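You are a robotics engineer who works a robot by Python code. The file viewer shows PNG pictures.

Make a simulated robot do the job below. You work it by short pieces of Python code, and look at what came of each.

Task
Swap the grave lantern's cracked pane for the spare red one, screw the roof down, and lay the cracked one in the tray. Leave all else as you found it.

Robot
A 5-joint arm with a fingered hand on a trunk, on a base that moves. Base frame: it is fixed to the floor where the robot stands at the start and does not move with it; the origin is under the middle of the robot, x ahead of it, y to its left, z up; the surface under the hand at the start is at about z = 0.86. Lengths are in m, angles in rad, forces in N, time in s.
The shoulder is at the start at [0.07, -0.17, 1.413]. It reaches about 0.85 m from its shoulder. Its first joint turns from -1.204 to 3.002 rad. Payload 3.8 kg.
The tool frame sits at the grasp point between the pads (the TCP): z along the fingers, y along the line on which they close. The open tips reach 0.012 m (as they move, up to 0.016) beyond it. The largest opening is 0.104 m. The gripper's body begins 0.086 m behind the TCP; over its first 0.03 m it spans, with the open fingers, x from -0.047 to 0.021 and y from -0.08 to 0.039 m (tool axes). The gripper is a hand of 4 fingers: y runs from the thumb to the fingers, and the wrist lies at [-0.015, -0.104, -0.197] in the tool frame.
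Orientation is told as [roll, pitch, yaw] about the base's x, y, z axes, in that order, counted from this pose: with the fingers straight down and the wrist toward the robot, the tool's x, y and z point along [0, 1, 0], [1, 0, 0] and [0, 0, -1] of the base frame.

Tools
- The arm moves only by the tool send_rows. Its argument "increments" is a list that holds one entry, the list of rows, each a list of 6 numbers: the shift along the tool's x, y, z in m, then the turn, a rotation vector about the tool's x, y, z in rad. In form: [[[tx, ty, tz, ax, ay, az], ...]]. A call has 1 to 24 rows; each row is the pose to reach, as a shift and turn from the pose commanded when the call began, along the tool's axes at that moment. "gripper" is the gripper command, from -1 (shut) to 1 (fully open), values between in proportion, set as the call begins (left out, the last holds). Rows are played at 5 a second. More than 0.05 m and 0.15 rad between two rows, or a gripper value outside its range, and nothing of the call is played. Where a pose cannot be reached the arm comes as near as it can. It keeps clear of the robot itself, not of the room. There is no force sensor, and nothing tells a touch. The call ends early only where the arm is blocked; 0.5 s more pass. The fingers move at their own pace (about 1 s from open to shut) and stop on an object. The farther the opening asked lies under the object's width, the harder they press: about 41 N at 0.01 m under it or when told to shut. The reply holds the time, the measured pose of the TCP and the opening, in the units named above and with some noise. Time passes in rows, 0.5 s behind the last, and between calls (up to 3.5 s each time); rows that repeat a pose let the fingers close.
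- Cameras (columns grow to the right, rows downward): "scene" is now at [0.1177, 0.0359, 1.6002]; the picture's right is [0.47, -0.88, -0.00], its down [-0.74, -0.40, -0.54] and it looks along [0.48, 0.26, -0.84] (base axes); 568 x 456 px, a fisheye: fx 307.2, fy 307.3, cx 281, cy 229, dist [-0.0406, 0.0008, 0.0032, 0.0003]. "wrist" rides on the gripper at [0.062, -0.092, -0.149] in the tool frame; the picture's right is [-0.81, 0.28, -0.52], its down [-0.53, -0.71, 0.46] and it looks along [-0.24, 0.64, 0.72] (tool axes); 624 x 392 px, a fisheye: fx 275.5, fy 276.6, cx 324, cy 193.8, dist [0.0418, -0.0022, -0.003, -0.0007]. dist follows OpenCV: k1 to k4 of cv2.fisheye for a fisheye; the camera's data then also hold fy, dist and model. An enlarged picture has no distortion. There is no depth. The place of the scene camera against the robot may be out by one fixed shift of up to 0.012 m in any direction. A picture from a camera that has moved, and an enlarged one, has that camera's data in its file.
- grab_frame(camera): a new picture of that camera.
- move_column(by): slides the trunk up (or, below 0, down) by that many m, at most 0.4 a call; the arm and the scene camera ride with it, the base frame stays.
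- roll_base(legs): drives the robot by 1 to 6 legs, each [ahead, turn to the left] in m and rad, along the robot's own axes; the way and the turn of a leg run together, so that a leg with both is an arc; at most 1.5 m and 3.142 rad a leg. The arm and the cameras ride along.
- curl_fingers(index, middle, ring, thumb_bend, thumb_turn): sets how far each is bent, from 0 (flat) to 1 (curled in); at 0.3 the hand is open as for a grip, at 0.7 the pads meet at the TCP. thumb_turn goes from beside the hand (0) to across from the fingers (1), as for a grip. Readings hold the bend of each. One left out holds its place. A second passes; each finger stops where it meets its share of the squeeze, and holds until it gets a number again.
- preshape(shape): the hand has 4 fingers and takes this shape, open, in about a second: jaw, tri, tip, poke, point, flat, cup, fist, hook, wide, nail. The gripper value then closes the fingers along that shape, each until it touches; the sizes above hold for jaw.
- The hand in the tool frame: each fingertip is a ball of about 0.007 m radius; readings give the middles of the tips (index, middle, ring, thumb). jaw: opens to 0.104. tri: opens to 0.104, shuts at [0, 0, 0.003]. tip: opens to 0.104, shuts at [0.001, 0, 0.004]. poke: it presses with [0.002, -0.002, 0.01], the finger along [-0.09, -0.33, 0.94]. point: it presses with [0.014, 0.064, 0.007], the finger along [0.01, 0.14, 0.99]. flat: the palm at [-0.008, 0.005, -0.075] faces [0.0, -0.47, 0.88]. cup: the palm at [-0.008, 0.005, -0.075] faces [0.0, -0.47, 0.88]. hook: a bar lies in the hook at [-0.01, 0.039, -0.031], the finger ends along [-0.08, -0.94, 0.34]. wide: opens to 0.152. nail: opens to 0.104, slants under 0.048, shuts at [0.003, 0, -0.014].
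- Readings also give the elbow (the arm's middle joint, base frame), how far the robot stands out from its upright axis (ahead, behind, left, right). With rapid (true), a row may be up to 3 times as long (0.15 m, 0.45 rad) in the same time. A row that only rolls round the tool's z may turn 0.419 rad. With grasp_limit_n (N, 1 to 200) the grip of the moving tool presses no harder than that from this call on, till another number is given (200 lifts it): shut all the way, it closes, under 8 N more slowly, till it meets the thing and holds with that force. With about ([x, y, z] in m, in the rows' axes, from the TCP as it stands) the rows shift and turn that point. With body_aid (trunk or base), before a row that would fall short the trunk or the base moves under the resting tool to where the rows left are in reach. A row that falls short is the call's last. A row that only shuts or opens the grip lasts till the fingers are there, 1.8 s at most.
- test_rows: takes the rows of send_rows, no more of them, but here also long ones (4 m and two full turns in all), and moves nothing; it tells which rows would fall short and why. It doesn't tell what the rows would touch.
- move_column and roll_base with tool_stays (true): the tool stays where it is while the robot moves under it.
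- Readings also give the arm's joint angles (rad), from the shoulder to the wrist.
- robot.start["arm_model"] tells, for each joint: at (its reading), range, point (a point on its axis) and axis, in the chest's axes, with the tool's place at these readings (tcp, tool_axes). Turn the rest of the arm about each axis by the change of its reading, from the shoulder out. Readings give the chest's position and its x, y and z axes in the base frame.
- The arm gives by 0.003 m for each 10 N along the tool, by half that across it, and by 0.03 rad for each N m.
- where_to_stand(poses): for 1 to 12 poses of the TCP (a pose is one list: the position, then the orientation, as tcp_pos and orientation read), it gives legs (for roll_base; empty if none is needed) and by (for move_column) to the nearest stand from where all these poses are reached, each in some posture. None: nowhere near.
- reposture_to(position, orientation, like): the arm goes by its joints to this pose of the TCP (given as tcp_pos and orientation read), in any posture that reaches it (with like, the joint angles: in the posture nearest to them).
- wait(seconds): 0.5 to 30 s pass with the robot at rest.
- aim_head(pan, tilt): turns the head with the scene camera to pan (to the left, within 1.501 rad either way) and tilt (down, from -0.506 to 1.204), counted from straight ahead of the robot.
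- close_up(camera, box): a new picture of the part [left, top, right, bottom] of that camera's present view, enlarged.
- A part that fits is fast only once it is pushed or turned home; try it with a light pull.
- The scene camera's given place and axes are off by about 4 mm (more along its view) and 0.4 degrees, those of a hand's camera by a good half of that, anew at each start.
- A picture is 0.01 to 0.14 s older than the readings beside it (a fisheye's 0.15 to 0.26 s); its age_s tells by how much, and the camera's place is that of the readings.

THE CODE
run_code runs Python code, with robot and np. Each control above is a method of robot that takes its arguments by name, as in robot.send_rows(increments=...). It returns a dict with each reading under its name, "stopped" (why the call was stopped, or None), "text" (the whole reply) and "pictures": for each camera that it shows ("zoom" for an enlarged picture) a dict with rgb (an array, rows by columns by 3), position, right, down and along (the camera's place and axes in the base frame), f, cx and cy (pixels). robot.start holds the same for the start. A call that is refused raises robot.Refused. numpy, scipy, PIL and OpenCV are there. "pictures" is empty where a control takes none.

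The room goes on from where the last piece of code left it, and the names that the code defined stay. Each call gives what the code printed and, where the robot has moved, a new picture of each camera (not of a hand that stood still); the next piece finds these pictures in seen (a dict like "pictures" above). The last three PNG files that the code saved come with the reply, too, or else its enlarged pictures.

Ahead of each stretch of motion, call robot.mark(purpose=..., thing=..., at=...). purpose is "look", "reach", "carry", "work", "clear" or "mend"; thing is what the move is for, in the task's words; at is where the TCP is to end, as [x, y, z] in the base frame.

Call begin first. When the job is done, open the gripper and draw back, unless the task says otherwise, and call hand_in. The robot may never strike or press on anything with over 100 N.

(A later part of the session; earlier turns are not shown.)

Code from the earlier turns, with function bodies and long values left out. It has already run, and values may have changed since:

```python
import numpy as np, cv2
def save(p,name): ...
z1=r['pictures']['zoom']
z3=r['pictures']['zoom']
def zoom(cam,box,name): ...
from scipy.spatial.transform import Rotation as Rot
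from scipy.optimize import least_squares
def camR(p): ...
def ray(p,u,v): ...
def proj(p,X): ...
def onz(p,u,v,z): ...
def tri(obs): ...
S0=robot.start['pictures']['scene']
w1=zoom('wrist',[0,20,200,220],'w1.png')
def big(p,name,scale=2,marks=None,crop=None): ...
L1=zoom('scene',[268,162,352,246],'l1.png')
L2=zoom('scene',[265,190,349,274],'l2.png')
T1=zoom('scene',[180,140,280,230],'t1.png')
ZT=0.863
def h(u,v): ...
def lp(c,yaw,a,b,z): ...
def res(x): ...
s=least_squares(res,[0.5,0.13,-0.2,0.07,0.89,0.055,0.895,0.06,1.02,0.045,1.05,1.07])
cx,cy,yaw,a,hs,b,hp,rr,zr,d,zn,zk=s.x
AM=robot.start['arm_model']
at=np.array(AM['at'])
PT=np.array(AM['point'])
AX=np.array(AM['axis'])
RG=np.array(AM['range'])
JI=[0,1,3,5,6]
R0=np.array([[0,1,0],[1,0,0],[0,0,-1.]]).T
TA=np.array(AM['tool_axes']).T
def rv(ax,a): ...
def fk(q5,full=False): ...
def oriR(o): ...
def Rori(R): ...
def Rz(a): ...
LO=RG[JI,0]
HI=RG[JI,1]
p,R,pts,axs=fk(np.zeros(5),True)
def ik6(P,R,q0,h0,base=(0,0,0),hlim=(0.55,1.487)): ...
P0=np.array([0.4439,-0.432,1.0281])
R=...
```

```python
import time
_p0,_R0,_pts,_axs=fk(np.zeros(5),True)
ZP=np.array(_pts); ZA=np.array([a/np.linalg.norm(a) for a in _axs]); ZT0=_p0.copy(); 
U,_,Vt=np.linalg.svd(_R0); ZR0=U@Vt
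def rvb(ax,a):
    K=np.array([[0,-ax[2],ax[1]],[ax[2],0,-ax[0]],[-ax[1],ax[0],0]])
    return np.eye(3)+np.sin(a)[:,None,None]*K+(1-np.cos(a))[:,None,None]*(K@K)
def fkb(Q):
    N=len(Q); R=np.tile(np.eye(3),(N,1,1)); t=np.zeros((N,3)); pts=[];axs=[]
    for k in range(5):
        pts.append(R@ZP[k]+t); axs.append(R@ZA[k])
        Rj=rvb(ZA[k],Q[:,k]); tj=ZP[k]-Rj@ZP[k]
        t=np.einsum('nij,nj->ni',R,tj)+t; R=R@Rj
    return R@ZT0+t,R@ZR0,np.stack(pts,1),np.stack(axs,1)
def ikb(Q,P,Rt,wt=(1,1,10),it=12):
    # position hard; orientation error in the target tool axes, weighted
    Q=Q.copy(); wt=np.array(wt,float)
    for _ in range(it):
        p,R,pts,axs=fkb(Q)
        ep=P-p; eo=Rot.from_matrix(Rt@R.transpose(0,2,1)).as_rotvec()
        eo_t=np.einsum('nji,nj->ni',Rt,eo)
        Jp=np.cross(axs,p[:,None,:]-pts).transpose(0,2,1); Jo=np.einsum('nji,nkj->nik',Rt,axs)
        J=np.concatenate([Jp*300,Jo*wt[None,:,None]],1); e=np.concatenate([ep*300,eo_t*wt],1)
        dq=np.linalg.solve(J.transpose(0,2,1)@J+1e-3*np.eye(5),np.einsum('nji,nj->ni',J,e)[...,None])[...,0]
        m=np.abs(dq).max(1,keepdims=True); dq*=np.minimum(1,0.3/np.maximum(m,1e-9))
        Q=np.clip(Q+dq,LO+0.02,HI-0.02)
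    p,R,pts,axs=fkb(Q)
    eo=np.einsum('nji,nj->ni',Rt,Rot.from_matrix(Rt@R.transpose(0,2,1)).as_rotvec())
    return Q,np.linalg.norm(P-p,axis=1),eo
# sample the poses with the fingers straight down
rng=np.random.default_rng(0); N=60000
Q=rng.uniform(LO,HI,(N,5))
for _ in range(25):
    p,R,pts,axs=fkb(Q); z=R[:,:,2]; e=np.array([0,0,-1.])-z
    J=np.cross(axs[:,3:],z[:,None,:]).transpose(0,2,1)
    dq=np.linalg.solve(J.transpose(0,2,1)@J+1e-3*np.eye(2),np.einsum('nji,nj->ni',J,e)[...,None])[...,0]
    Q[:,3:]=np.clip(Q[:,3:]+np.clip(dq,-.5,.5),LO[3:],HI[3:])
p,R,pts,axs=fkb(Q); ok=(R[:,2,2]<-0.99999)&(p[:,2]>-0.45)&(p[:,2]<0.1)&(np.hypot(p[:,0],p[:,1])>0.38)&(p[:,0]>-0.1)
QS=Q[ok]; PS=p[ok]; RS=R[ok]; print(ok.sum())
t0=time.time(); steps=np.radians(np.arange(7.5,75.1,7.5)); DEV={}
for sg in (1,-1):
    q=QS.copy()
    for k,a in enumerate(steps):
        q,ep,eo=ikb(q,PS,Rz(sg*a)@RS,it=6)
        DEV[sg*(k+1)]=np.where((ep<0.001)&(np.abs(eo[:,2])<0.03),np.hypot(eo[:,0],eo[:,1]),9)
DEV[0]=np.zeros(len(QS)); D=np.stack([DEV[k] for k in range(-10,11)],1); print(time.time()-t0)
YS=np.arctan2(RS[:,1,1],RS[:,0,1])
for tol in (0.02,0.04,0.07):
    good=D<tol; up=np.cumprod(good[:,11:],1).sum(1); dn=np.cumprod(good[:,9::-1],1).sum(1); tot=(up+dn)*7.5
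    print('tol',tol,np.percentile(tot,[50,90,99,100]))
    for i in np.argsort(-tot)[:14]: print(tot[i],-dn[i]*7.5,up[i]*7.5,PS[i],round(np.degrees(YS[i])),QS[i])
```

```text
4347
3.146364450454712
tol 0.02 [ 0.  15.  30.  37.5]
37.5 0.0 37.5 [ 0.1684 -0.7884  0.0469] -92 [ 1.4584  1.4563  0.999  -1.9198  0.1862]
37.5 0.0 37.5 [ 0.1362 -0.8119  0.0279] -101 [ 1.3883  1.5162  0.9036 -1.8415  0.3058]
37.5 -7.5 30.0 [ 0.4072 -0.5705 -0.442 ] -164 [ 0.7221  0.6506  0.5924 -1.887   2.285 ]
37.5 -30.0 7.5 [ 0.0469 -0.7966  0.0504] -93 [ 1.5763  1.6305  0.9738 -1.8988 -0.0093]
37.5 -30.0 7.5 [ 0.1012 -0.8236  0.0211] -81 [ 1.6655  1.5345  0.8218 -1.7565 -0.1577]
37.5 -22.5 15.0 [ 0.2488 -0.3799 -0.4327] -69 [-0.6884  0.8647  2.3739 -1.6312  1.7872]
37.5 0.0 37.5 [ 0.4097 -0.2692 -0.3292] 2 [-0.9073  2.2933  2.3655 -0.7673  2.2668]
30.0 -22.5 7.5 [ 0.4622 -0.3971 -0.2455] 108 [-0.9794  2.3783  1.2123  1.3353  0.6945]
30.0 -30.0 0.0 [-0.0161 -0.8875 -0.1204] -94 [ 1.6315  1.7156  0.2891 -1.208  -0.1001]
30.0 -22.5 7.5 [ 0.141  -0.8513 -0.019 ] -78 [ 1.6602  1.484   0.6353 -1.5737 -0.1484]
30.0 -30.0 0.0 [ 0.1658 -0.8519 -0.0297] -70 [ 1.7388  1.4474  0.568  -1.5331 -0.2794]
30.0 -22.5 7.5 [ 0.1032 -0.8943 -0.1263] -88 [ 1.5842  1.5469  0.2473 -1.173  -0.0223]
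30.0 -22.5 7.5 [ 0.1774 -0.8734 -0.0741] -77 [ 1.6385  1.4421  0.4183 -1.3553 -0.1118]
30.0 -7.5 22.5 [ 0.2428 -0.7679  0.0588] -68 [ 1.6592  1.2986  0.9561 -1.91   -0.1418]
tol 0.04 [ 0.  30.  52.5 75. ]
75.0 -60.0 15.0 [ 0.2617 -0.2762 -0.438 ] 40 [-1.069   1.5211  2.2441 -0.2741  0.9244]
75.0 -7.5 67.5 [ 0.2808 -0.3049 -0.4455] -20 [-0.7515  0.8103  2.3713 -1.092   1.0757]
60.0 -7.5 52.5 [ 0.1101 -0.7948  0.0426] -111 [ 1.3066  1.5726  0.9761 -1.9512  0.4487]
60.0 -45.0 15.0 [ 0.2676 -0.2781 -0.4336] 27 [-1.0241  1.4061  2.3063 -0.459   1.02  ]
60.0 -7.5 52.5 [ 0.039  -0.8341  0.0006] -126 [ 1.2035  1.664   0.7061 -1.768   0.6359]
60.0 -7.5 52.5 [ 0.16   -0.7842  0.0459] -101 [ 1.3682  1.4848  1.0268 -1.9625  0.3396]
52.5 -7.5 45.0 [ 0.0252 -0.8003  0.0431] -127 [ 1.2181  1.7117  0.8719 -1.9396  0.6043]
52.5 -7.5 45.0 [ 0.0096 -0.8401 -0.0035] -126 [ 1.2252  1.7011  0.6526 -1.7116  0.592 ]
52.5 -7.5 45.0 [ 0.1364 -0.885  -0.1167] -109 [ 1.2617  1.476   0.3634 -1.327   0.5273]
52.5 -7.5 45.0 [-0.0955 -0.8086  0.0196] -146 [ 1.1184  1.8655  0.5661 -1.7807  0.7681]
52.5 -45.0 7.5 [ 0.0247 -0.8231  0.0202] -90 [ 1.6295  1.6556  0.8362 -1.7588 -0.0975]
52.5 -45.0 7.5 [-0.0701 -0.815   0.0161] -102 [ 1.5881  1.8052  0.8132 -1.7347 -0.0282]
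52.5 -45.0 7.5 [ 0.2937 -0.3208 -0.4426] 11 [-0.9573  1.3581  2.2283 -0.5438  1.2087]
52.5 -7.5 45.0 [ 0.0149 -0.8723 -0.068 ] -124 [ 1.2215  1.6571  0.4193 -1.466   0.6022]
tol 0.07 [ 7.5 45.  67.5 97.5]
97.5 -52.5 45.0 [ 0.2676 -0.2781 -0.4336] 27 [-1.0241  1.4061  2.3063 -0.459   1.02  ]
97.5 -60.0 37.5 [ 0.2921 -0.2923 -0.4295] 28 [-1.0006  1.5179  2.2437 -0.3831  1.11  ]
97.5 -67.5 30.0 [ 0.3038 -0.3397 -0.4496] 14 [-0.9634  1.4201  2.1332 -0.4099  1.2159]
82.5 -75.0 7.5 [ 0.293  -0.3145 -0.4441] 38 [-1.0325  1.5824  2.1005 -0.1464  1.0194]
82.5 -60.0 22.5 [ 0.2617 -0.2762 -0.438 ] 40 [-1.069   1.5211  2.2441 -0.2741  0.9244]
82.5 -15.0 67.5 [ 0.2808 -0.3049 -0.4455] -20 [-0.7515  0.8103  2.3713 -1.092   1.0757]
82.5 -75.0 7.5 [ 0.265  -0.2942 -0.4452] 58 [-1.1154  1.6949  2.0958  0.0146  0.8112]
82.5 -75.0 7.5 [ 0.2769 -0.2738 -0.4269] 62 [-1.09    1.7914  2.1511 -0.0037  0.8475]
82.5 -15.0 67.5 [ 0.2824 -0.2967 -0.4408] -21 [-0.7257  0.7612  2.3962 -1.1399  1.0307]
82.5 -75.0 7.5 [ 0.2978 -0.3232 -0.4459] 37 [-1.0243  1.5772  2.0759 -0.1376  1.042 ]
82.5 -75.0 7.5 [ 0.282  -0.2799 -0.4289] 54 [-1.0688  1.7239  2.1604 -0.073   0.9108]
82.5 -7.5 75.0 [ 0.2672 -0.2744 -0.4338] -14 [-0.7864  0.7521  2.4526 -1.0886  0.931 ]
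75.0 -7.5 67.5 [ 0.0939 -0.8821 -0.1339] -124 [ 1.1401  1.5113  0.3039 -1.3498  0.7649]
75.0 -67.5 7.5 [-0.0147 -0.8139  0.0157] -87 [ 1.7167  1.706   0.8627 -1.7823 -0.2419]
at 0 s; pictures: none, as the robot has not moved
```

```python
def ikp(Q,P,psi,tau0=0.,lam0=0.,wt=(8,1),it=10):
    # position and yaw of the pinch line hard; tilt of the pinch line (tau) and lean about it (lam) soft
    Q=Q.copy()
    for i in range(it+1):
        p,R,pts,axs=fkb(Q); y=R[:,:,1]; x=R[:,:,0]
        ps=np.arctan2(y[:,1],y[:,0]); tau=np.arcsin(np.clip(-y[:,2],-1,1)); lam=np.arctan2(x[:,2],-R[:,2,2])
        dps=(psi-ps+np.pi)%(2*np.pi)-np.pi
        if i==it: break
        dy=np.cross(axs,y[:,None,:]); dx=np.cross(axs,x[:,None,:]); dz=np.cross(axs,R[:,None,:,2])
        Jps=(y[:,None,0]*dy[:,:,1]-y[:,None,1]*dy[:,:,0])/(y[:,0]**2+y[:,1]**2+1e-9)[:,None]
        Jt=-dy[:,:,2]/np.cos(tau)[:,None]
        Jl=(-R[:,None,2,2]*dx[:,:,2]+x[:,None,2]*dz[:,:,2])/(x[:,2]**2+R[:,2,2]**2+1e-9)[:,None]
        Jp=np.cross(axs,p[:,None,:]-pts).transpose(0,2,1)
        J=np.concatenate([Jp*3000,Jps[:,None]*100,Jt[:,None]*wt[0],Jl[:,None]*wt[1]],1)
        e=np.c_[(P-p)*3000,dps*100,(tau0-tau)*wt[0],(lam0-lam)*wt[1]]
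        dq=np.linalg.solve(J.transpose(0,2,1)@J+1e-2*np.eye(5),np.einsum('nji,nj->ni',J,e)[...,None])[...,0]
        m=np.abs(dq).max(1,keepdims=True); dq*=np.minimum(1,0.25/np.maximum(m,1e-9))
        Q=np.clip(Q+dq,LO+0.03,HI-0.03)
    return Q,np.linalg.norm(P-p,axis=1),dps,tau,lam
rng=np.random.default_rng(1); N=400000
Q=rng.uniform(LO,HI,(N,5)); p,R,pts,axs=fkb(Q)
Qs=[]
for rep in range(10):
    Q=rng.uniform(LO,HI,(N,5)); p,R,pts,axs=fkb(Q)
    ok=(R[:,2,2]<-0.9)&(np.abs(R[:,2,1])<0.12)&(p[:,2]>-0.45)&(p[:,2]<0.15)&(np.hypot(p[:,0],p[:,1])>0.45)&(p[:,0]>-0.1)
    Qs.append(Q[ok])
QS=np.concatenate(Qs); PS,RS,_,_=fkb(QS); YS=np.arctan2(RS[:,1,1],RS[:,0,1]); print(len(QS))
T={};Lm={};QQ={}
q0,ep,dps,tau,lam=ikp(QS,PS,YS); T[0]=np.where((ep<1e-3)&(abs(dps)<.02),tau,9);Lm[0]=lam;QQ[0]=q0
for sg in (1,-1):
    q=q0.copy()
    for k in range(1,13):
        qn,ep,dps,tau,lam=ikp(q,PS,YS+sg*k*np.radians(7.5),it=6)
        T[sg*k]=np.where((ep<1e-3)&(abs(dps)<.02)&(np.abs(qn-q).max(1)<0.5),tau,9);Lm[sg*k]=lam; q=qn;QQ[sg*k]=q
TT=np.stack([T[k] for k in range(-12,13)],1); LL=np.stack([Lm[k] for k in range(-12,13)],1)
for n in (4,6,8,10):
    sl=slice(12-n,13+n); ok=np.abs(TT[:,sl]).max(1)<0.05
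    span=np.where(ok&(np.abs(LL[:,sl]).max(1)<0.7),np.ptp(LL[:,sl],axis=1),9)
    print('stroke',n*15,(span<9).sum())
    for i in np.argsort(span)[:10]:
        if span[i]<9: print('  lean span',round(np.degrees(span[i])),np.round(np.degrees([LL[i,sl].min(),LL[i,sl].max()])),'tau',round(np.degrees(np.abs(TT[i,sl]).max()),1),PS[i],round(np.degrees(YS[i])),q0[i])
```

```text
19923
stroke 60 5827
  lean span 7 [-20. -14.] tau 0.5 [ 0.3759 -0.5797 -0.4227] -130 [ 0.5407  0.72    0.8854 -1.9603  1.6253]
  lean span 7 [12. 19.] tau 2.9 [ 0.143  -0.8082  0.0571] -110 [ 1.4757  1.5129  0.9839 -1.8722  0.5068]
  lean span 8 [-29. -21.] tau 1.1 [ 0.3369 -0.4715 -0.4368] -31 [-0.3876  0.8674  2.0349 -1.4232  0.8263]
  lean span 9 [-33. -24.] tau 1.3 [ 0.0913 -0.8045  0.0738] -41 [ 1.8135  1.4764  1.0074 -1.8653 -1.0059]
  lean span 9 [-26. -16.] tau 0.7 [ 0.3285 -0.4546 -0.4447] -36 [-0.4012  0.8347  2.0607 -1.4518  0.9121]
  lean span 9 [-27. -17.] tau 1.9 [ 0.1427 -0.7997  0.0624] -38 [ 1.8527  1.4028  0.9215 -1.8692 -0.9357]
  lean span 10 [-20. -11.] tau 1.4 [ 0.3155 -0.4164 -0.4456] -32 [-0.4981  0.8354  2.17   -1.3995  0.9795]
  lean span 10 [23. 33.] tau 1.7 [ 0.1692 -0.8752  0.0137] -123 [ 1.3997  1.4878  0.7382 -1.5566  0.8722]
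  lean span 10 [-33. -23.] tau 2.4 [ 0.1583 -0.8658  0.0037] -36 [ 1.8415  1.4159  0.6211 -1.5125 -1.0315]
  lean span 10 [-32. -22.] tau 1.5 [ 0.1358 -0.8271  0.0489] -35 [ 1.8639  1.4195  0.8373 -1.7486 -1.0458]
stroke 90 1442
  lean span 15 [-23.  -8.] tau 0.5 [ 0.3759 -0.5797 -0.4227] -130 [ 0.5407  0.72    0.8854 -1.9603  1.6253]
  lean span 17 [-11.   6.] tau 2.3 [ 0.0514 -0.8209  0.0126] -98 [ 1.3428  1.6303  0.7926 -1.7842  0.0848]
  lean span 17 [-28. -11.] tau 0.4 [ 0.3853 -0.5825 -0.434 ] -103 [ 0.3413  0.7336  1.1654 -1.8078  1.3456]
  lean span 17 [-31. -13.] tau 1.2 [ 0.3612 -0.4131 -0.4469] 2 [-0.5032  0.8531  2.1017 -1.0279  0.4508]
  lean span 18 [-22.  -4.] tau 0.4 [ 0.3982 -0.5768 -0.4399] -117 [ 0.4047  0.7043  1.0845 -1.8281  1.5784]
  lean span 18 [-39. -21.] tau 0.5 [ 0.3552 -0.5971 -0.4273] -78 [ 0.151   0.8026  1.3631 -1.7158  0.9721]
  lean span 18 [-33. -14.] tau 0.4 [ 0.3422 -0.611  -0.4488] -108 [ 0.3664  0.7632  0.9791 -1.7813  1.2933]
  lean span 19 [-37. -19.] tau 0.6 [ 0.3714 -0.559  -0.4406] -60 [ 0.0082  0.7835  1.5713 -1.5918  0.8845]
  lean span 19 [-10.   9.] tau 2.2 [ 0.0529 -0.8894 -0.1616] -101 [ 1.2506  1.5547  0.1452 -1.1304  0.2482]
  lean span 20 [-11.   9.] tau 2.0 [-0.042  -0.8581 -0.0569] -114 [ 1.2232  1.7298  0.4069 -1.4654  0.2856]
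stroke 120 371
  lean span 19 [-37. -18.] tau 1.1 [ 0.3714 -0.559  -0.4406] -60 [ 0.0082  0.7835  1.5713 -1.5918  0.8845]
  lean span 24 [-32.  -8.] tau 1.2 [ 0.3612 -0.4131 -0.4469] 2 [-0.5032  0.8531  2.1017 -1.0279  0.4508]
  lean span 25 [-33.  -8.] tau 0.4 [ 0.3853 -0.5825 -0.434 ] -103 [ 0.3413  0.7336  1.1654 -1.8078  1.3456]
  lean span 27 [-38. -11.] tau 0.6 [ 0.3928 -0.5389 -0.44  ] -62 [ 0.0539  0.7435  1.5801 -1.605   0.9272]
  lean span 28 [-36.  -8.] tau 0.4 [ 0.3422 -0.611  -0.4488] -108 [ 0.3664  0.7632  0.9791 -1.7813  1.2933]
  lean span 28 [-26.   2.] tau 0.4 [ 0.3982 -0.5768 -0.4399] -117 [ 0.4047  0.7043  1.0845 -1.8281  1.5784]
  lean span 28 [-17.  11.] tau 2.3 [ 0.0514 -0.8209  0.0126] -98 [ 1.3428  1.6303  0.7926 -1.7842  0.0848]
  lean span 29 [-14.  15.] tau 2.3 [ 0.0882 -0.8474 -0.0282] -99 [ 1.2525  1.5639  0.6567 -1.6375  0.1964]
  lean span 29 [-20.   9.] tau 2.4 [ 0.0616 -0.8509 -0.034 ] -88 [ 1.7698  1.6109  0.6202 -1.5913 -0.0755]
  lean span 29 [-17.  12.] tau 2.5 [ 0.0898 -0.8484 -0.0283] -90 [ 1.3985  1.5577  0.6461 -1.6154  0.0136]
stroke 150 204
  lean span 36 [-37.  -1.] tau 0.4 [ 0.3853 -0.5825 -0.434 ] -103 [ 0.3413  0.7336  1.1654 -1.8078  1.3456]
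  lean span 42 [-27.  15.] tau 2.4 [ 0.0616 -0.8509 -0.034 ] -88 [ 1.7698  1.6109  0.6202 -1.5913 -0.0755]
  lean span 42 [-30.  12.] tau 2.1 [ 0.0681 -0.8263  0.0066] -80 [ 1.7886  1.5819  0.7825 -1.7412 -0.2234]
  lean span 42 [-28.  14.] tau 2.2 [ 0.0915 -0.8264  0.0073] -81 [ 1.7757  1.5505  0.7681 -1.7394 -0.1599]
  lean span 42 [-24.  18.] tau 2.5 [ 0.0898 -0.8484 -0.0283] -90 [ 1.3985  1.5577  0.6461 -1.6154  0.0136]
  lean span 43 [-20.  23.] tau 2.3 [ 0.0882 -0.8474 -0.0282] -99 [ 1.2525  1.5639  0.6567 -1.6375  0.1964]
  lean span 43 [-24.  19.] tau 2.2 [ 0.0801 -0.8557 -0.0387] -92 [ 1.3792  1.5693  0.5983 -1.5677  0.0382]
  lean span 44 [-26.  18.] tau 2.4 [ 0.0212 -0.8534 -0.0336] -97 [ 1.505   1.6626  0.5978 -1.5725  0.0416]
  lean span 44 [-26.  19.] tau 2.6 [ 0.0786 -0.8773 -0.092 ] -91 [ 1.4634  1.5666  0.3927 -1.3639  0.0128]
  lean span 45 [-29.  16.] tau 2.8 [ 0.2217 -0.8235 -0.0148] -61 [ 1.925   1.3685  0.5241 -1.6103 -0.33  ]
at 0 s; pictures: none, as the robot has not moved
```

```python
wb=zoom('wrist',[0,232,160,392],'wb.png')
sb=zoom('scene',[300,330,426,456],'sb.png')
for z in (0.1,0.2,0.3,0.4):
    print(z,[onz(w1,u,v,z)[:2] for u,v in [(100,500),(60,545),(10,598)]])
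print(robot.where_to_stand(poses=[[0.4904,0.1525,1.041,0,0,-0.259]])['text'])
print(robot.where_to_stand(poses=[[0.4904,0.1525,1.041,0,0,a] for a in (-1.5,-1.2,-0.9)])['text'])
print(robot.where_to_stand(poses=[[0.503,0.2015,z,0,0,-0.259] for z in (1.02,1.08,1.15)])['text'])
```

```text
0.1 [array([-0.0003, -0.2414]), array([-0.0936, -0.2302]), array([-0.1782, -0.2142])]
0.2 [array([ 0.0323, -0.2534]), array([-0.0522, -0.2432]), array([-0.129 , -0.2287])]
0.3 [array([ 0.065 , -0.2653]), array([-0.0109, -0.2562]), array([-0.0798, -0.2431])]
0.4 [array([ 0.0977, -0.2773]), array([ 0.0305, -0.2692]), array([-0.0307, -0.2576])]
legs: [[0.0, -1.571], [-0.375, 0.0], [0.0, 1.571]]
by: 0.0
legs: None
by: None
legs: None
by: None
at 0 s; pictures: scene, wrist, wb.png, sb.png
```

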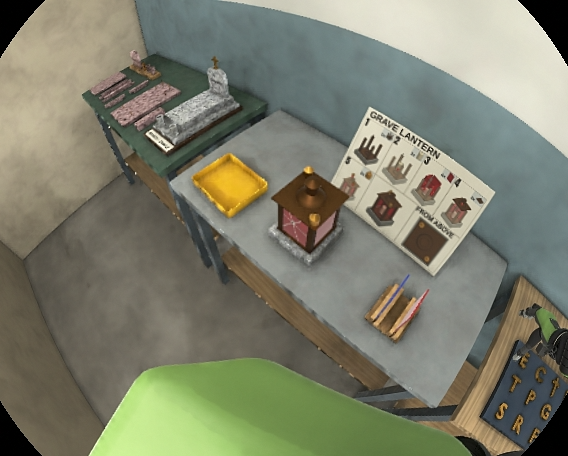

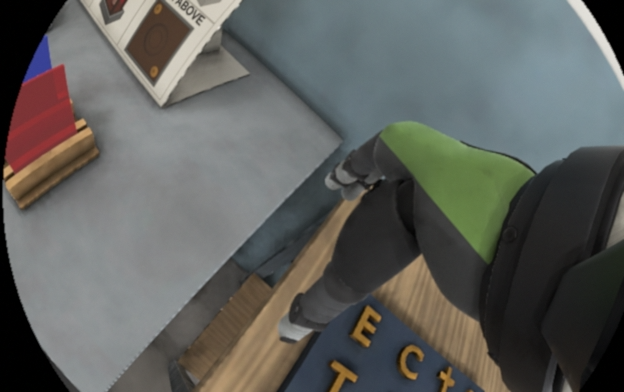

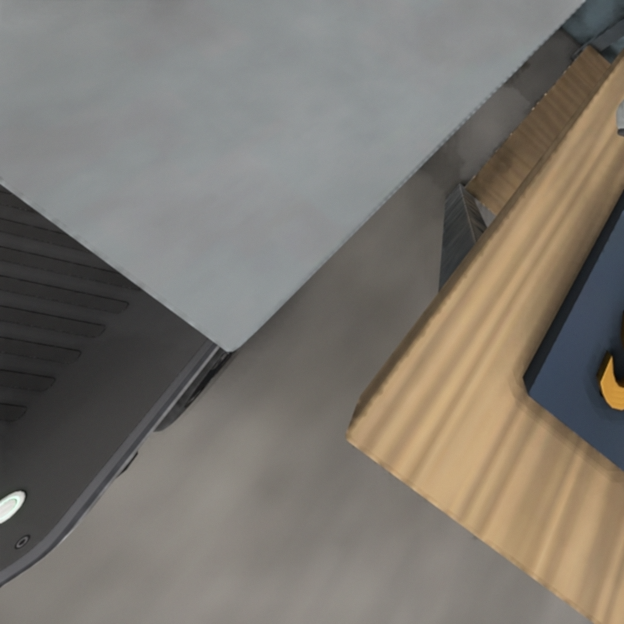

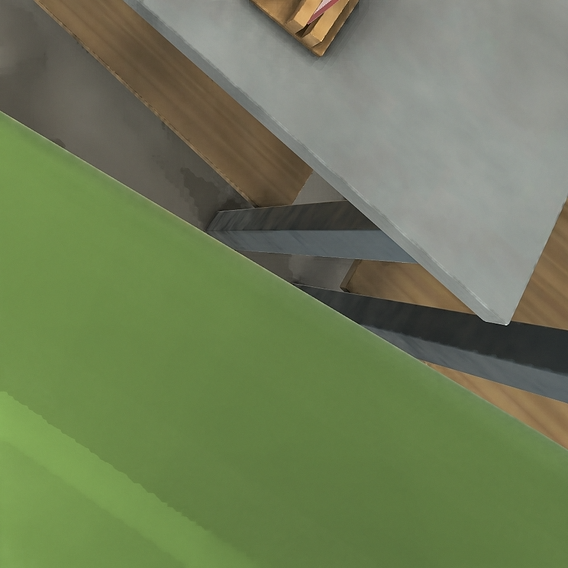

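```python
print('leg foot',onz(sb,215,230,0),'shelf',[ (onz(sb,252,205,z),onz(sb,45,8,z)) for z in (0.15,0.25)])
print('wall foot',[onz(S0,u,v,0) for u,v in [(24,260),(100,195),(122,172),(57,360)]])
xs=np.arange(0.0,0.72,0.05); ys=np.arange(-0.80,-0.28,0.05)
yaws=np.radians(np.arange(60,-181,-7.5))
def sweep(Pts,yaws,i0,qseed):
    N=len(Pts); out=np.full((N,len(yaws),2),np.nan); Qo=np.zeros((N,len(yaws),5))
    q0,ep,dps,tau,lam=ikp(np.tile(qseed,(N,1)),Pts,np.full(N,yaws[i0]),it=30)
    for rngs in (range(i0,len(yaws)),range(i0,-1,-1)):
        q=q0.copy()
        for i in rngs:
            q,ep,dps,tau,lam=ikp(q,Pts,np.full(N,yaws[i]),it=8)
            ok=(ep<1e-3)&(abs(dps)<.02)&(abs(tau)<0.05)
            out[ok,i,0]=lam[ok]; out[ok,i,1]=tau[ok]; Qo[:,i]=q
    return out,Qo
for zr_ in (-0.44,-0.40):
    G=np.array([[x,y,zr_] for y in ys for x in xs])
    out,Qo=sweep(G,yaws,20,np.array([0.3,0.73,1.2,-1.7,1.2]))
    n=14
    print('z',zr_,' span/meanlean/centre yaw for 105 deg');print('      '+' '.join('%13.2f'%x for x in xs))
    for iy,y in enumerate(ys):
        row=''
        for ix,x in enumerate(xs):
            L=out[iy*len(xs)+ix,:,0]; best=None
            for i in range(len(yaws)-n):
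                w=L[i:i+n+1]
                if np.isnan(w).any(): continue
                c=np.ptp(w)+0.3*np.abs(w).max()
                if best is None or c<best[0]: best=(c,np.ptp(w),(w.max()+w.min())/2,yaws[i+n//2])
            row+=' %3d/%3d/%4d '%tuple(np.degrees(best[1:])) if best else ' '*14
        print('%5.2f'%y,row)
```

```text
leg foot [ 0.3043 -0.3022  0.    ] shelf [(array([ 0.3466, -0.3109,  0.15  ]), array([0.463 , 0.1129, 0.15  ])), (array([ 0.3309, -0.287 ,  0.25  ]), array([0.4392, 0.1076, 0.25  ]))]
wall foot [array([-0.204 ,  2.1824,  0.    ]), array([0.6276, 1.923 , 0.    ]), array([0.8939, 1.9172, 0.    ]), array([-0.5043,  1.2978,  0.    ])]
z -0.44  span/meanlean/centre yaw for 105 deg
               0.00          0.05          0.10          0.15          0.20          0.25          0.30          0.35          0.40          0.45          0.50          0.55          0.60          0.65          0.70
-0.80                                                                                                                                                                                                                   
-0.75                                                                         38/-30/ -75   13/-40/ -22   31/-35/ -29                                                                                                   
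-0.70                                                                         29/-34/ -82   26/-32/ -67   15/-37/ -22   35/-34/ -29   54/-30/ -37                                                                       
-0.65                                                           18/-43/ -90   16/-39/ -82   19/-34/ -75   18/-33/  -7   24/-34/ -22   44/-33/ -29   61/-22/ -45                                                         
-0.60                                                                                        9/-35/ -82   16/-31/ -59   19/-33/ -14   40/-33/ -22   56/-25/ -37   70/-20/ -37                                           
-0.55                                                                                                                   13/-14/-119   40/-31/ -22   55/-26/ -29   67/-23/ -29   80/-19/ -29                             
-0.50                                                                                                                   20/-28/  -7   42/-30/ -14   58/-22/ -29   71/-18/ -29   80/-22/ -22   90/-19/ -22               
-0.45                                                                                                                   27/-27/   0   49/-26/ -14   64/-16/ -29   74/-19/ -22   84/-16/ -22   93/-23/ -14               
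-0.40                                                                                                     30/-12/ -22   40/-26/   0   58/-26/  -7   70/-21/ -14   80/-20/ -14   88/-18/ -14   96/-16/ -14  104/-14/ -14 
-0.35                                                                                                     34/-18/   7   57/-23/   0   70/-20/  -7   79/-21/  -7   88/-22/  -7   95/-22/  -7  103/-22/  -7  110/-22/  -7 
-0.30                                                                                                     61/-19/   7   75/-19/   0   84/-22/   0   93/-25/   0   99/-13/  -7  103/-13/  -7  108/-12/  -7  113/-11/  -7 
z -0.4  span/meanlean/centre yaw for 105 deg
               0.00          0.05          0.10          0.15          0.20          0.25          0.30          0.35          0.40          0.45          0.50          0.55          0.60          0.65          0.70
-0.80                                                                                       28/-43/ -22                                                                                                                 
-0.75                                                                         44/-34/ -82   44/-30/ -75   22/-39/ -22   43/-35/ -29                                                                                     
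-0.70                                                           34/-43/ -90   31/-39/ -82   32/-35/ -75   37/-31/ -67   25/-39/ -14   47/-38/ -22   67/-24/ -45                                                         
-0.65                                                           20/-48/ -90   19/-44/ -82   22/-38/ -75   28/-33/ -67   34/-30/ -52   38/-35/ -22   57/-32/ -29   73/-18/ -45                                           
-0.60                                                                                                                   30/-11/-119   31/-35/ -14   53/-34/ -22   68/-23/ -37   81/-17/ -37                             
-0.55                                                                                                                   26/-29/ -45   28/-34/  -7   52/-32/ -22   66/-25/ -29   79/-14/ -37   90/-16/ -29               
-0.50                                                                                                                   27/-26/ -37   30/-33/   0   55/-29/ -22   68/-21/ -29   80/-16/ -29   88/-21/ -22               
-0.45                                                                                                                   31/-22/ -29   38/-32/   0   59/-29/ -14   71/-22/ -22   82/-18/ -22   91/-15/ -22  101/-23/ -14 
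-0.40                                                                                                                   37/-21/ -14   49/-34/   7   67/-23/ -14   77/-15/ -22   86/-21/ -14   94/-18/ -14  102/-16/ -14 
-0.35                                                                                                                   40/-24/   7   63/-28/   0   78/-16/ -14   86/-14/ -14   93/-24/  -7  101/-24/  -7  109/-23/  -7 
-0.30                                                                                                     51/-13/   0   64/-25/   7   80/-15/  -7   88/-16/  -7   95/-16/  -7  101/-15/  -7  106/-14/  -7  111/-13/  -7
at 0 s; pictures: none, as the robot has not moved
```

```python
yaws=np.radians(np.arange(0,-211,-7.5))
xs=np.arange(0.37,0.47,0.01); ys=np.arange(-0.62,-0.46,0.02)
for zr_ in (-0.435,):
    G=np.array([[x,y,zr_] for y in ys for x in xs])
    out,Qo=sweep(G,yaws,14,np.array([0.3,0.73,1.2,-1.7,1.2]))
    for n in (12,16):
        print('z',zr_,' span/meanlean/centre yaw for',n*7.5);print('      '+' '.join('%13.2f'%x for x in xs))
        for iy,y in enumerate(ys):
            row=''
            for ix,x in enumerate(xs):
                L=out[iy*len(xs)+ix,:,0]; best=None
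                for i in range(len(yaws)-n):
                    w=L[i:i+n+1]
                    if np.isnan(w).any() or yaws[i+n//2]>-1.0: continue
                    c=np.ptp(w)+0.3*np.abs(w).max()
                    if best is None or c<best[0]: best=(c,np.ptp(w),(w.max()+w.min())/2,yaws[i+n//2])
                row+=' %3d/%3d/%4d '%tuple(np.degrees(best[1:])) if best else ' '*14
            print('%5.2f'%y,row)
def prof(P,yaws=yaws,i0=14,seed=[0.3,0.73,1.2,-1.7,1.2]):
    out,Qo=sweep(np.array([P]),yaws,i0,np.array(seed))
    for i,y in enumerate(yaws): print(round(np.degrees(y)),np.round(np.degrees(out[0,i]),1),Qo[0,i])
prof([0.40,-0.54,-0.435])
```

```text
z -0.435  span/meanlean/centre yaw for 90.0
               0.37          0.38          0.39          0.40          0.41          0.42          0.43          0.44          0.45          0.46
-0.62   24/-17/-112   26/-14/-112   28/-14/-105   30/-14/ -97   33/-15/ -90   35/-15/ -82   37/-17/ -75   38/-18/ -67   40/-20/ -59   42/-19/ -59 
-0.60   18/-19/-112   20/-14/-119   23/-11/-119   26/ -8/-119   29/-10/-105   33/-12/ -90   35/-16/ -75   39/-11/ -82   39/-20/ -59   41/-18/ -59 
-0.58   12/-20/-112   14/-16/-119   16/-14/-119   19/-11/-119   20/ -7/-127   28/-11/ -97   35/-12/ -82   36/-17/ -67   38/-19/ -59   41/-17/ -59 
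-0.56   16/-27/ -75   16/-24/ -82    9/-16/-119   12/-11/-127   14/ -8/-127   26/-11/ -97   33/-12/ -82   37/-12/ -75   38/-17/ -59   41/-15/ -59 
-0.54   17/-27/ -59   19/-25/ -67   20/-22/ -75   23/-20/ -75   24/-14/ -90   24/-10/ -97   34/-13/ -75   36/-17/ -59   39/-12/ -67   42/-13/ -59 
-0.52                 20/-24/ -59   22/-21/ -67   25/-20/ -67   26/-13/ -82   28/-12/ -82   35/-13/ -67   36/-12/ -67   41/-13/ -59   43/-11/ -59 
-0.50                               24/-20/ -59   27/-17/ -67   29/-13/ -75   33/-13/ -67   37/-14/ -59   39/-12/ -59                             
-0.48                               27/-17/ -59   30/-13/ -67   31/-12/ -67   36/-12/ -59                                                         
z -0.435  span/meanlean/centre yaw for 120.0
               0.37          0.38          0.39          0.40          0.41          0.42          0.43          0.44          0.45          0.46
-0.62   26/-28/ -59   28/-27/ -59   32/-26/ -59   35/-25/ -59   39/-24/ -59   43/-23/ -59   47/-22/ -59   51/-20/ -59   55/-18/ -59   59/-17/ -59 
-0.60   24/-28/ -67   26/-27/ -59   29/-26/ -59   36/-13/-105   37/-24/ -59   41/-23/ -59   45/-21/ -59   49/-20/ -59   54/-18/ -59               
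-0.58   20/-24/ -97   22/-20/-105   25/-18/-105   29/-13/-112   29/-11/-112   39/-16/ -82   44/-21/ -59   49/-19/ -59   52/-17/ -59               
-0.56                 22/-27/ -59   18/-20/-105   20/-16/-112   24/-13/-112   37/-16/ -82   44/-17/ -67   48/-18/ -59                             
-0.54                               25/-25/ -59   30/-24/ -59   34/-19/ -75   35/-16/ -82   45/-18/ -59                                           
-0.52                                                           36/-18/ -67   39/-17/ -67                                                         
-0.50                                                           39/-18/ -59                                                                       
-0.48                                                                                                                                             
0 [-39.4  -0.6] [-0.3978  0.9972  1.7921 -0.8689  0.4311]
-7 [-38.3  -0.5] [-0.3198  0.9344  1.7868 -1.0032  0.433 ]
-15 [-36.5  -0.4] [-0.248   0.8851  1.771  -1.1208  0.458 ]
-22 [-34.4  -0.4] [-0.1822  0.8466  1.7474 -1.2241  0.5015]
-30 [-32.1  -0.4] [-0.1224  0.8163  1.7186 -1.315   0.5596]
-38 [-29.7  -0.3] [-0.0681  0.7925  1.6863 -1.3955  0.6292]
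-45 [-27.2  -0.3] [-0.0188  0.7734  1.6517 -1.4674  0.7077]
-53 [-24.9  -0.3] [ 0.0261  0.7578  1.616  -1.5322  0.7932]
-60 [-22.5  -0.3] [ 0.0674  0.7448  1.5796 -1.5912  0.8841]
-68 [-20.3  -0.3] [ 0.1056  0.7335  1.5428 -1.6457  0.9793]
-75 [-18.2  -0.3] [ 0.1416  0.7234  1.5055 -1.6964  1.0776]
-82 [-16.2  -0.3] [ 0.176   0.7141  1.4676 -1.744   1.1784]
-90 [-14.3  -0.4] [ 0.2097  0.7051  1.4283 -1.7891  1.2807]
-98 [-12.5  -0.4] [ 0.2436  0.6961  1.3867 -1.832   1.3837]
-105 [-11.   -0.4] [ 0.2787  0.6871  1.3415 -1.8729  1.4864]
-112 [-9.7 -0.4] [ 0.3167  0.6777  1.29   -1.9119  1.5875]
-120 [-8.8 -0.5] [ 0.3599  0.668   1.2285 -1.9486  1.6847]
-128 [nan nan] [ 0.4122  0.6581  1.15   -1.9771  1.7749]
-135 [nan nan] [ 0.4791  0.6484  1.0439 -1.9771  1.8538]
-142 [nan nan] [ 0.5746  0.6403  0.8832 -1.9771  1.9122]
-150 [nan nan] [ 0.6989  0.6375  0.6625 -1.9771  1.9622]
-158 [-14.8  -0.4] [ 0.818   0.6407  0.4474 -1.9449  2.0392]
-165 [-13.5  -0.2] [ 0.9166  0.6464  0.2704 -1.8801  2.1466]
-172 [-10.7  -0.2] [ 0.9921  0.6514  0.1366 -1.8194  2.2765]
-180 [nan nan] [ 1.0455  0.6534  0.0649 -1.7717  2.4217]
-188 [nan nan] [ 1.0828  0.6523  0.0649 -1.7418  2.5739]
-195 [nan nan] [ 1.0974  0.6453  0.0649 -1.7316  2.7403]
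-202 [nan nan] [ 1.0551  0.6237  0.0649 -1.7669  2.9437]
-210 [nan nan] [ 1.0926  0.6164  0.0649 -1.7331  2.972 ]
at 0 s; pictures: none, as the robot has not moved
```

```python
TY=-0.262
def uv2(u,v,z): return np.array([u*np.cos(TY)-v*np.sin(TY),u*np.sin(TY)+v*np.cos(TY),z])
def touv(P): P=np.asarray(P); return np.array([P[0]*np.cos(TY)+P[1]*np.sin(TY),-P[0]*np.sin(TY)+P[1]*np.cos(TY),P[2]])
def fk1(q):
    p,R,pts,axs=fkb(np.array([q],float)); return p[0],R[0]
class St: pass
st=St(); st.q=at[JI].copy(); st.r=robot.start; st.log=[]
def upd(r,show=True):
    st.r=r; st.C=np.array(r['chest position']); ax=np.array(r['chest axes']); st.th=np.arctan2(ax[0][1],ax[0][0])
    U,_,Vt=np.linalg.svd(ax.T); st.RC=U@Vt
    st.qm=np.array(r['joint angles'])[JI]; st.P=np.array(r['tcp_pos']); st.R=oriR(r['orientation'])
    st.log.append({k:v for k,v in r.items() if k not in('pictures','text','arm_model')})
    if show:
        p,R=wfk(st.q); e=Rot.from_matrix(st.R@R.T).as_rotvec()
        print('t',r['time_s'],'stopped',r['stopped'],'| tcp',st.P,'err mm',np.round((st.P-p)*1000,1),'rot',np.round(e,3),'w',r['gripper_width'],'| dq',np.round(st.qm-st.q,3),'chest',st.C,round(np.degrees(st.th),2))
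    return r
def wfk(q):
    p,R=fk1(q); return st.C+st.RC@p,st.RC@R
def ptl(R):
    y=R[:,1];x=R[:,0]; return np.array([np.arctan2(y[1],y[0]),np.arcsin(-y[2]),np.arctan2(x[2],-R[2,2])])
def Rptl(psi,tau,lam):
    return Rz(psi)@R0@rv(np.array([1.,0,0]),tau)@rv(np.array([0,1.,0]),lam)
def solve(P,psi,tau,lam,q0,w=(30,30,1),C=None,RC=None,wp=3000,margin=0.03):
    C=st.C if C is None else C; RC=st.RC if RC is None else RC
    def f(q):
        p,R=fk1(q); a=ptl(RC@R); d=a-np.array([psi,tau,lam]); d[0]=(d[0]+np.pi)%(2*np.pi)-np.pi
        return np.r_[(C+RC@p-P)*wp,d*np.array(w),1e-3*(q-q0)]
    s=least_squares(f,np.clip(q0,LO+margin+1e-6,HI-margin-1e-6),bounds=(LO+margin,HI-margin))
    return s.x
def desc(q,C=None,RC=None):
    C=st.C if C is None else C; RC=st.RC if RC is None else RC
    p,R=fk1(q); return 'P %s yaw/tau/lean %s q %s'%(C+RC@p,np.round(np.degrees(ptl(RC@R)),1),np.round(q,3))
def rows_of(Qs,q0):
    p0,R0_=fk1(q0); out=[]
    for q in Qs:
        p,R=fk1(q); out.append([float(v) for v in np.r_[R0_.T@(p-p0),Rot.from_matrix(R0_.T@R).as_rotvec()]])
    return out
def timed(path,vmax=0.035,wmax=0.13,ease=True,jmax=0.25):
    # path: dense list of joint vectors -> rows, eased at both ends
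    path=np.array(path); p,R,_,_=fkb(path)
    d=np.maximum(np.linalg.norm(np.diff(p,axis=0),axis=1)/vmax,Rot.from_matrix(R[1:]@R[:-1].transpose(0,2,1)).magnitude()/wmax)
    d=np.maximum(d,np.abs(np.diff(path,axis=0)).max(1)/jmax)
    s=np.r_[0,np.cumsum(d+1e-9)]; L=s[-1]
    n=max(1,int(np.ceil(L+(1.0 if ease and L>1.5 else 0))))
    wgt=np.ones(n)
    if ease and n>2: wgt[0]=wgt[-1]=0.5
    t=np.cumsum(wgt)/wgt.sum()*L
    return np.stack([np.interp(t,s,path[:,k]) for k in range(5)],1)
def jpath(*qs,n=40):
    from scipy.interpolate import PchipInterpolator
    qs=np.array(qs); p,R,_,_=fkb(qs)
    d=np.linalg.norm(np.diff(p,axis=0),axis=1)+0.15*Rot.from_matrix(R[1:]@R[:-1].transpose(0,2,1)).magnitude()+1e-6
    s=np.r_[0,np.cumsum(d)]
    return PchipInterpolator(s,qs)(np.linspace(0,s[-1],n*(len(qs)-1)))
def test(Qs): 
    return robot.test_rows(increments=[rows_of(Qs,st.q)])['text'].split('\n')[0]
def play(Qs,gripper=None,limit=None,show=True):
    Qs=list(Qs); r=None
    nch=int(np.ceil(len(Qs)/24)); size=int(np.ceil(len(Qs)/nch))
    for i in range(0,len(Qs),size):
        ch=Qs[i:i+size]; kw={}
        if i==0 and gripper is not None: kw['gripper']=float(gripper)
        if i==0 and limit is not None: kw['grasp_limit_n']=float(limit)
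        r=robot.send_rows(increments=[rows_of(ch,st.q)],**kw); st.q=np.array(ch[-1]); upd(r,show)
        if r['stopped'] or 'short' in r['text']:
            print('!!',r['text']); raise RuntimeError('stopped')
    return r
def gv(w): return 2*w/0.104-1
upd(robot.start)
print(np.degrees(ptl(Rptl(0.3,0.1,-0.2))))
CH=1.475
C0=np.array([0,0,CH]); I3=np.eye(3)
qg=solve(np.array([0.395,-0.56,1.041]),np.radians(-145),0,-0.2,np.array([0.6,0.65,0.9,-1.95,1.9]),C=C0,RC=I3); print(desc(qg,C0,I3))
for z,yw in [(1.07,-110),(1.10,-100),(1.17,-90),(1.17,-70)]:
    qh=solve(np.array([0.395,-0.56,z]),np.radians(yw),0,-0.2,np.array([0.3,0.75,1.3,-1.8,1.3]),w=(3,3,1),C=C0,RC=I3); print(desc(qh,C0,I3))
qh=solve(np.array([0.40,-0.55,1.17]),np.radians(-85),0,-0.2,np.array([0.3,0.75,1.3,-1.8,1.3]),w=(3,3,1),C=C0,RC=I3)
Qs=timed(jpath(st.q,qh))
for q in Qs: print(desc(q,C0,I3))
print(test(Qs))
```

```text
t 0.0 stopped None | tcp [ 0.4439 -0.432   1.0281] err mm [-0.3  0.5  0. ] rot [ 0.001 -0.002 -0.002] w 0.1038 | dq [-0.  0. -0. -0.  0.] chest [ 0.0004 -0.0004  1.4121] 0.0
[ 17.1887   5.7296 -11.4592]
P [ 0.395 -0.56   1.041] yaw/tau/lean [-145.   -0.  -13.] q [ 0.658  0.668  0.711 -1.956  1.881]
P [ 0.395 -0.56   1.07 ] yaw/tau/lean [-110.1   -0.6  -14.5] q [ 0.375  0.726  1.253 -1.961  1.445]
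P [ 0.395 -0.56   1.1  ] yaw/tau/lean [-98.9  -2.6 -15.6] q [ 0.308  0.772  1.431 -1.977  1.304]
P [ 0.395 -0.56   1.17 ] yaw/tau/lean [-84.9 -13.4 -11.6] q [ 0.148  0.913  1.794 -1.977  1.275]
P [ 0.395 -0.56   1.17 ] yaw/tau/lean [-68.7  -3.6 -28. ] q [ 0.244  0.873  1.702 -1.977  0.808]
P [ 0.4524 -0.445   1.099 ] yaw/tau/lean [-1.9 -2.7 -1.8] q [-0.895  1.896  1.827 -0.304  1.904]
P [ 0.4669 -0.471   1.1157] yaw/tau/lean [-5.9 -7.9 -5. ] q [-0.833  1.838  1.826 -0.401  1.862]
P [ 0.4775 -0.4975  1.133 ] yaw/tau/lean [-10.2 -12.8  -7.8] q [-0.769  1.777  1.824 -0.502  1.818]
P [ 0.4837 -0.5238  1.1502] yaw/tau/lean [-14.8 -17.5 -10.2] q [-0.703  1.715  1.823 -0.607  1.773]
P [ 0.4855 -0.5493  1.1665] yaw/tau/lean [-20.  -21.9 -12.1] q [-0.634  1.649  1.822 -0.716  1.726]
P [ 0.4828 -0.5731  1.1808] yaw/tau/lean [-25.8 -25.6 -13.4] q [-0.562  1.581  1.82  -0.829  1.677]
P [ 0.4759 -0.5942  1.1923] yaw/tau/lean [-32.3 -28.6 -14. ] q [-0.486  1.51   1.819 -0.948  1.625]
P [ 0.4655 -0.6114  1.2001] yaw/tau/lean [-39.5 -30.7 -13.9] q [-0.408  1.436  1.817 -1.072  1.572]
P [ 0.4526 -0.6233  1.2036] yaw/tau/lean [-47.1 -31.5 -13.4] q [-0.325  1.358  1.815 -1.202  1.516]
P [ 0.4385 -0.6284  1.2026] yaw/tau/lean [-54.9 -31.  -12.6] q [-0.24   1.277  1.814 -1.336  1.457]
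P [ 0.4249 -0.6257  1.1974] yaw/tau/lean [-62.3 -28.9 -11.9] q [-0.152  1.194  1.812 -1.476  1.397]
P [ 0.4134 -0.6144  1.1895] yaw/tau/lean [-69.  -25.4 -11.8] q [-0.061  1.108  1.81  -1.618  1.336]
P [ 0.4052 -0.5944  1.1805] yaw/tau/lean [-74.4 -20.6 -12.2] q [ 0.03   1.022  1.808 -1.762  1.273]
P [ 0.4008 -0.5665  1.1728] yaw/tau/lean [-78.6 -14.8 -13.4] q [ 0.121  0.936  1.806 -1.906  1.211]
P [ 0.4  -0.55  1.17] yaw/tau/lean [-80.3 -11.6 -14.1] q [ 0.166  0.893  1.806 -1.977  1.18 ]
every row is in reach
at 0 s; pictures: scene, wrist
```

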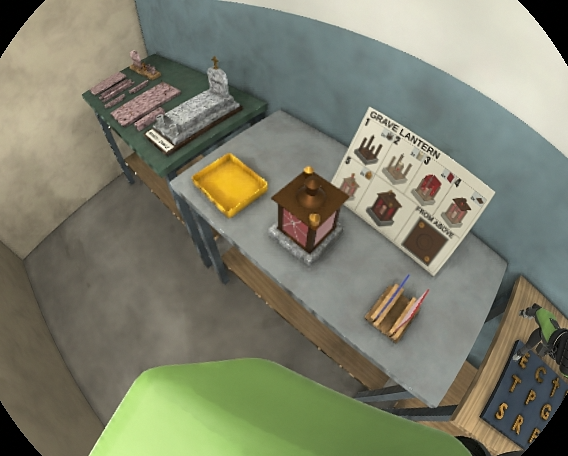

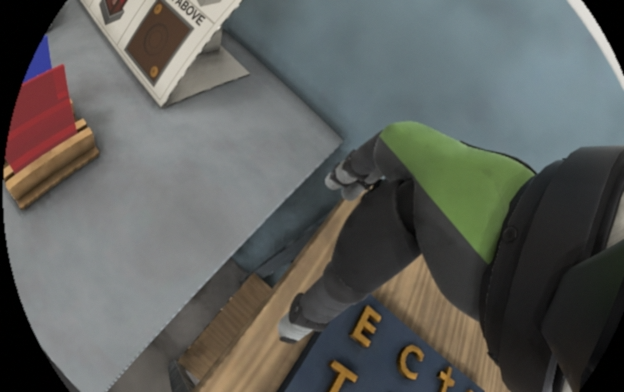

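```python
RK0=zoom('scene',[358,268,438,348],'rk0.png')
robot.mark(purpose='look',thing='floor on the way to the grave lantern',at=[0.444,-0.432,1.028])
r=upd(robot.aim_head(pan=1.45,tilt=1.0))
S1=r['pictures']['scene']
big(S1,'s1.png',2,marks=[[-0.132+0.35*np.cos(a),0.44+0.35*np.sin(a),0] for a in np.linspace(0,6.28,40)])
```

```text
t 1.6 stopped None | tcp [ 0.4439 -0.432   1.0281] err mm [-0.2  0.5  0. ] rot [ 0.001 -0.002 -0.002] w 0.1038 | dq [-0.  0. -0. -0.  0.] chest [ 0.0003 -0.0004  1.4121] 0.0
Traceback (most recent call last):
  File "code15", line 5, in <module>
    S1=r['pictures']['scene']
       ~~~~~~~~~~~~~^^^^^^^^^
KeyError: 'scene'
at 2 s; pictures: scene, wrist, rk0.png
```

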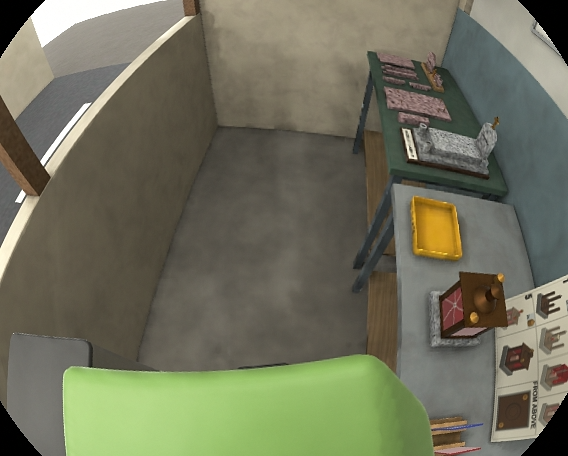

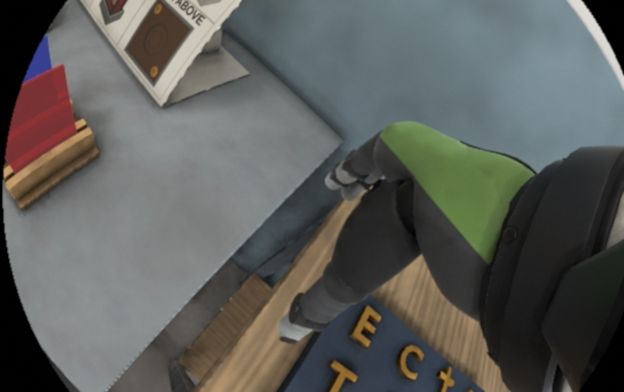

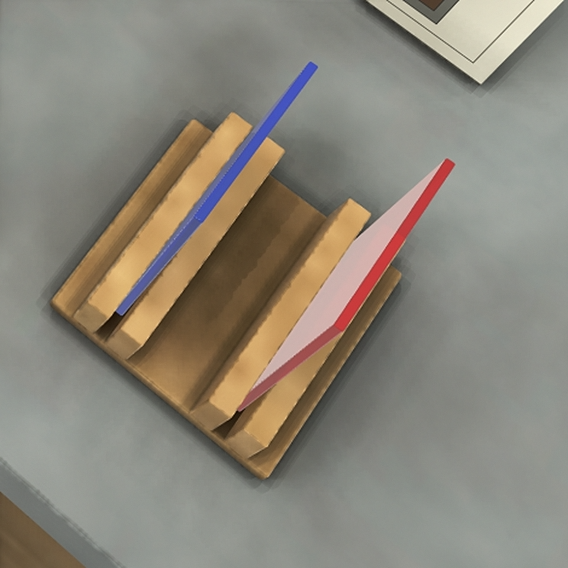

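```python
S1=seen['scene']; print({a:b for a,b in S1.items() if a!='rgb'})
print('wall foot uv',[touv(onz(S1,u,v,0)) for u,v in [(218,126),(180,222),(138,362)]])
L3=zoom('scene',[425,262,515,352],'l3.png'); big(L3,'l3.png',2,marks=[lp((cx,cy),yaw,a_,b_,z_) for a_,b_,z_ in [(-d,-d,zn),(d,d,zn),(0,0,zk),(-rr,-rr,zr),(-rr,rr,zr),(rr,-rr,zr),(-a,-a,hs),(-a,a,hs)]])
```

```text
{'position': array([0.0593, 0.0758, 1.6002]), 'right': array([ 0.9928, -0.1198, -0.0001]), 'down': array([-0.1009, -0.8354, -0.5403]), 'along': array([ 0.0647,  0.5364, -0.8415]), 'f': 307.2, 'cx': 281.0, 'cy': 229.0, 'fy': 307.3, 'dist': array([-0.0406,  0.0008,  0.0032,  0.0003]), 'model': 'fisheye', 'age_s': 0.213}
wall foot uv [array([-0.787 ,  2.0625,  0.    ]), array([-0.771 ,  1.0661,  0.    ]), array([-0.7665,  0.1297,  0.    ])]
at 2 s; pictures: l3.png
```

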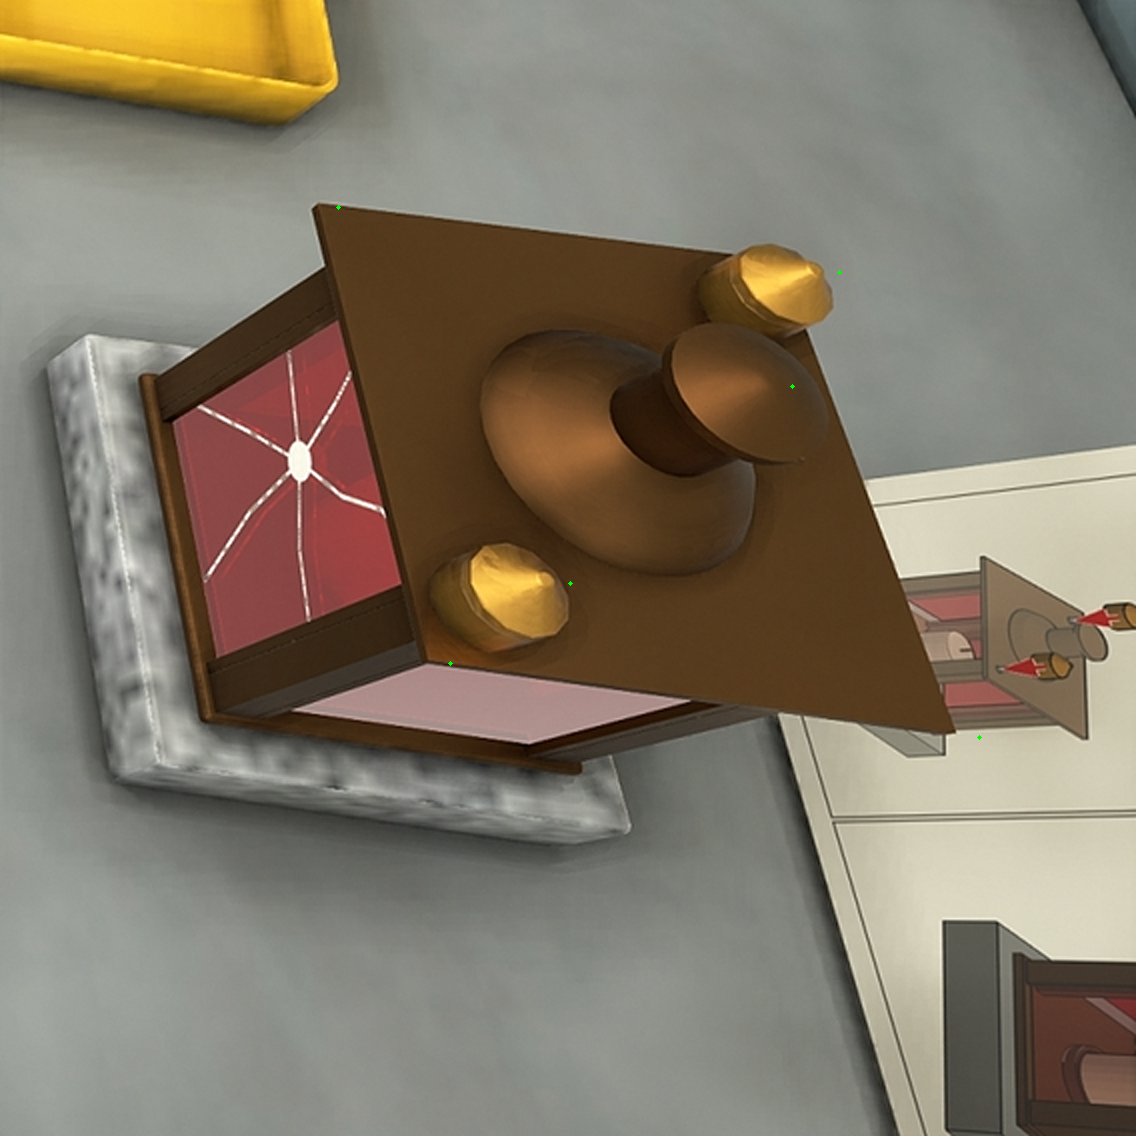

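```python
TH=np.radians(31.3); SW=np.array([0.395,-0.56,0])
NA=np.array([0.4904,0.1525,1.041]); NB=np.array([0.6144,0.2245,1.041])
cA=(NA-Rz(TH)@SW)[:2]; print(cA)
robot.mark(purpose='reach',thing='near roof nut of the grave lantern',at=[0.49,0.1525,1.17])
upd(robot.move_column(by=0.063))
r=upd(robot.preshape(shape='tip')); print(r['fingertips'],r['bend'])
r=play(timed(jpath(st.q,qh)),gripper=gv(0.046)); print(r['fingertips'],r['bend'])
```

```text
[-0.138   0.4258]
t 3.0 stopped None | tcp [ 0.4441 -0.4336  1.0909] err mm [-0.5 -1.  -0.4] rot [ 0.003 -0.004 -0.002] w 0.1038 | dq [ 0.002 -0.003 -0.    -0.    -0.002] chest [ 0.0008 -0.0005  1.4754] 0.0
t 3.9 stopped None | tcp [ 0.4444 -0.4335  1.0912] err mm [-0.1 -1.  -0.3] rot [ 0.001 -0.004 -0.002] w 0.0978 | dq [ 0.002 -0.002 -0.    -0.    -0.002] chest [ 0.0007 -0.0004  1.4755] 0.0
[[0.0003, 0.0576, 0.0023], [-0.0084, -0.0037, -0.0426], [-0.0244, -0.0071, -0.0527], [-0.0009, -0.0586, 0.0018]] [0.31, 0.9, 0.93, 0.3, 0.97]
t 7.6 stopped None | tcp [ 0.4003 -0.5502  1.1697] err mm [-0.6 -0.6 -1.1] rot [ 0.001  0.002 -0.001] w 0.0455 | dq [ 0.002 -0.001  0.    -0.004 -0.002] chest [0.0009 0.0003 1.476 ] 0.0
[[0.0009, 0.03, 0.0034], [-0.0081, -0.0046, -0.0467], [-0.0249, -0.0068, -0.0547], [-0.0002, -0.0307, 0.0031]] [0.52, 0.93, 0.95, 0.54, 1.0]
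at 8 s; pictures: scene, wrist
```

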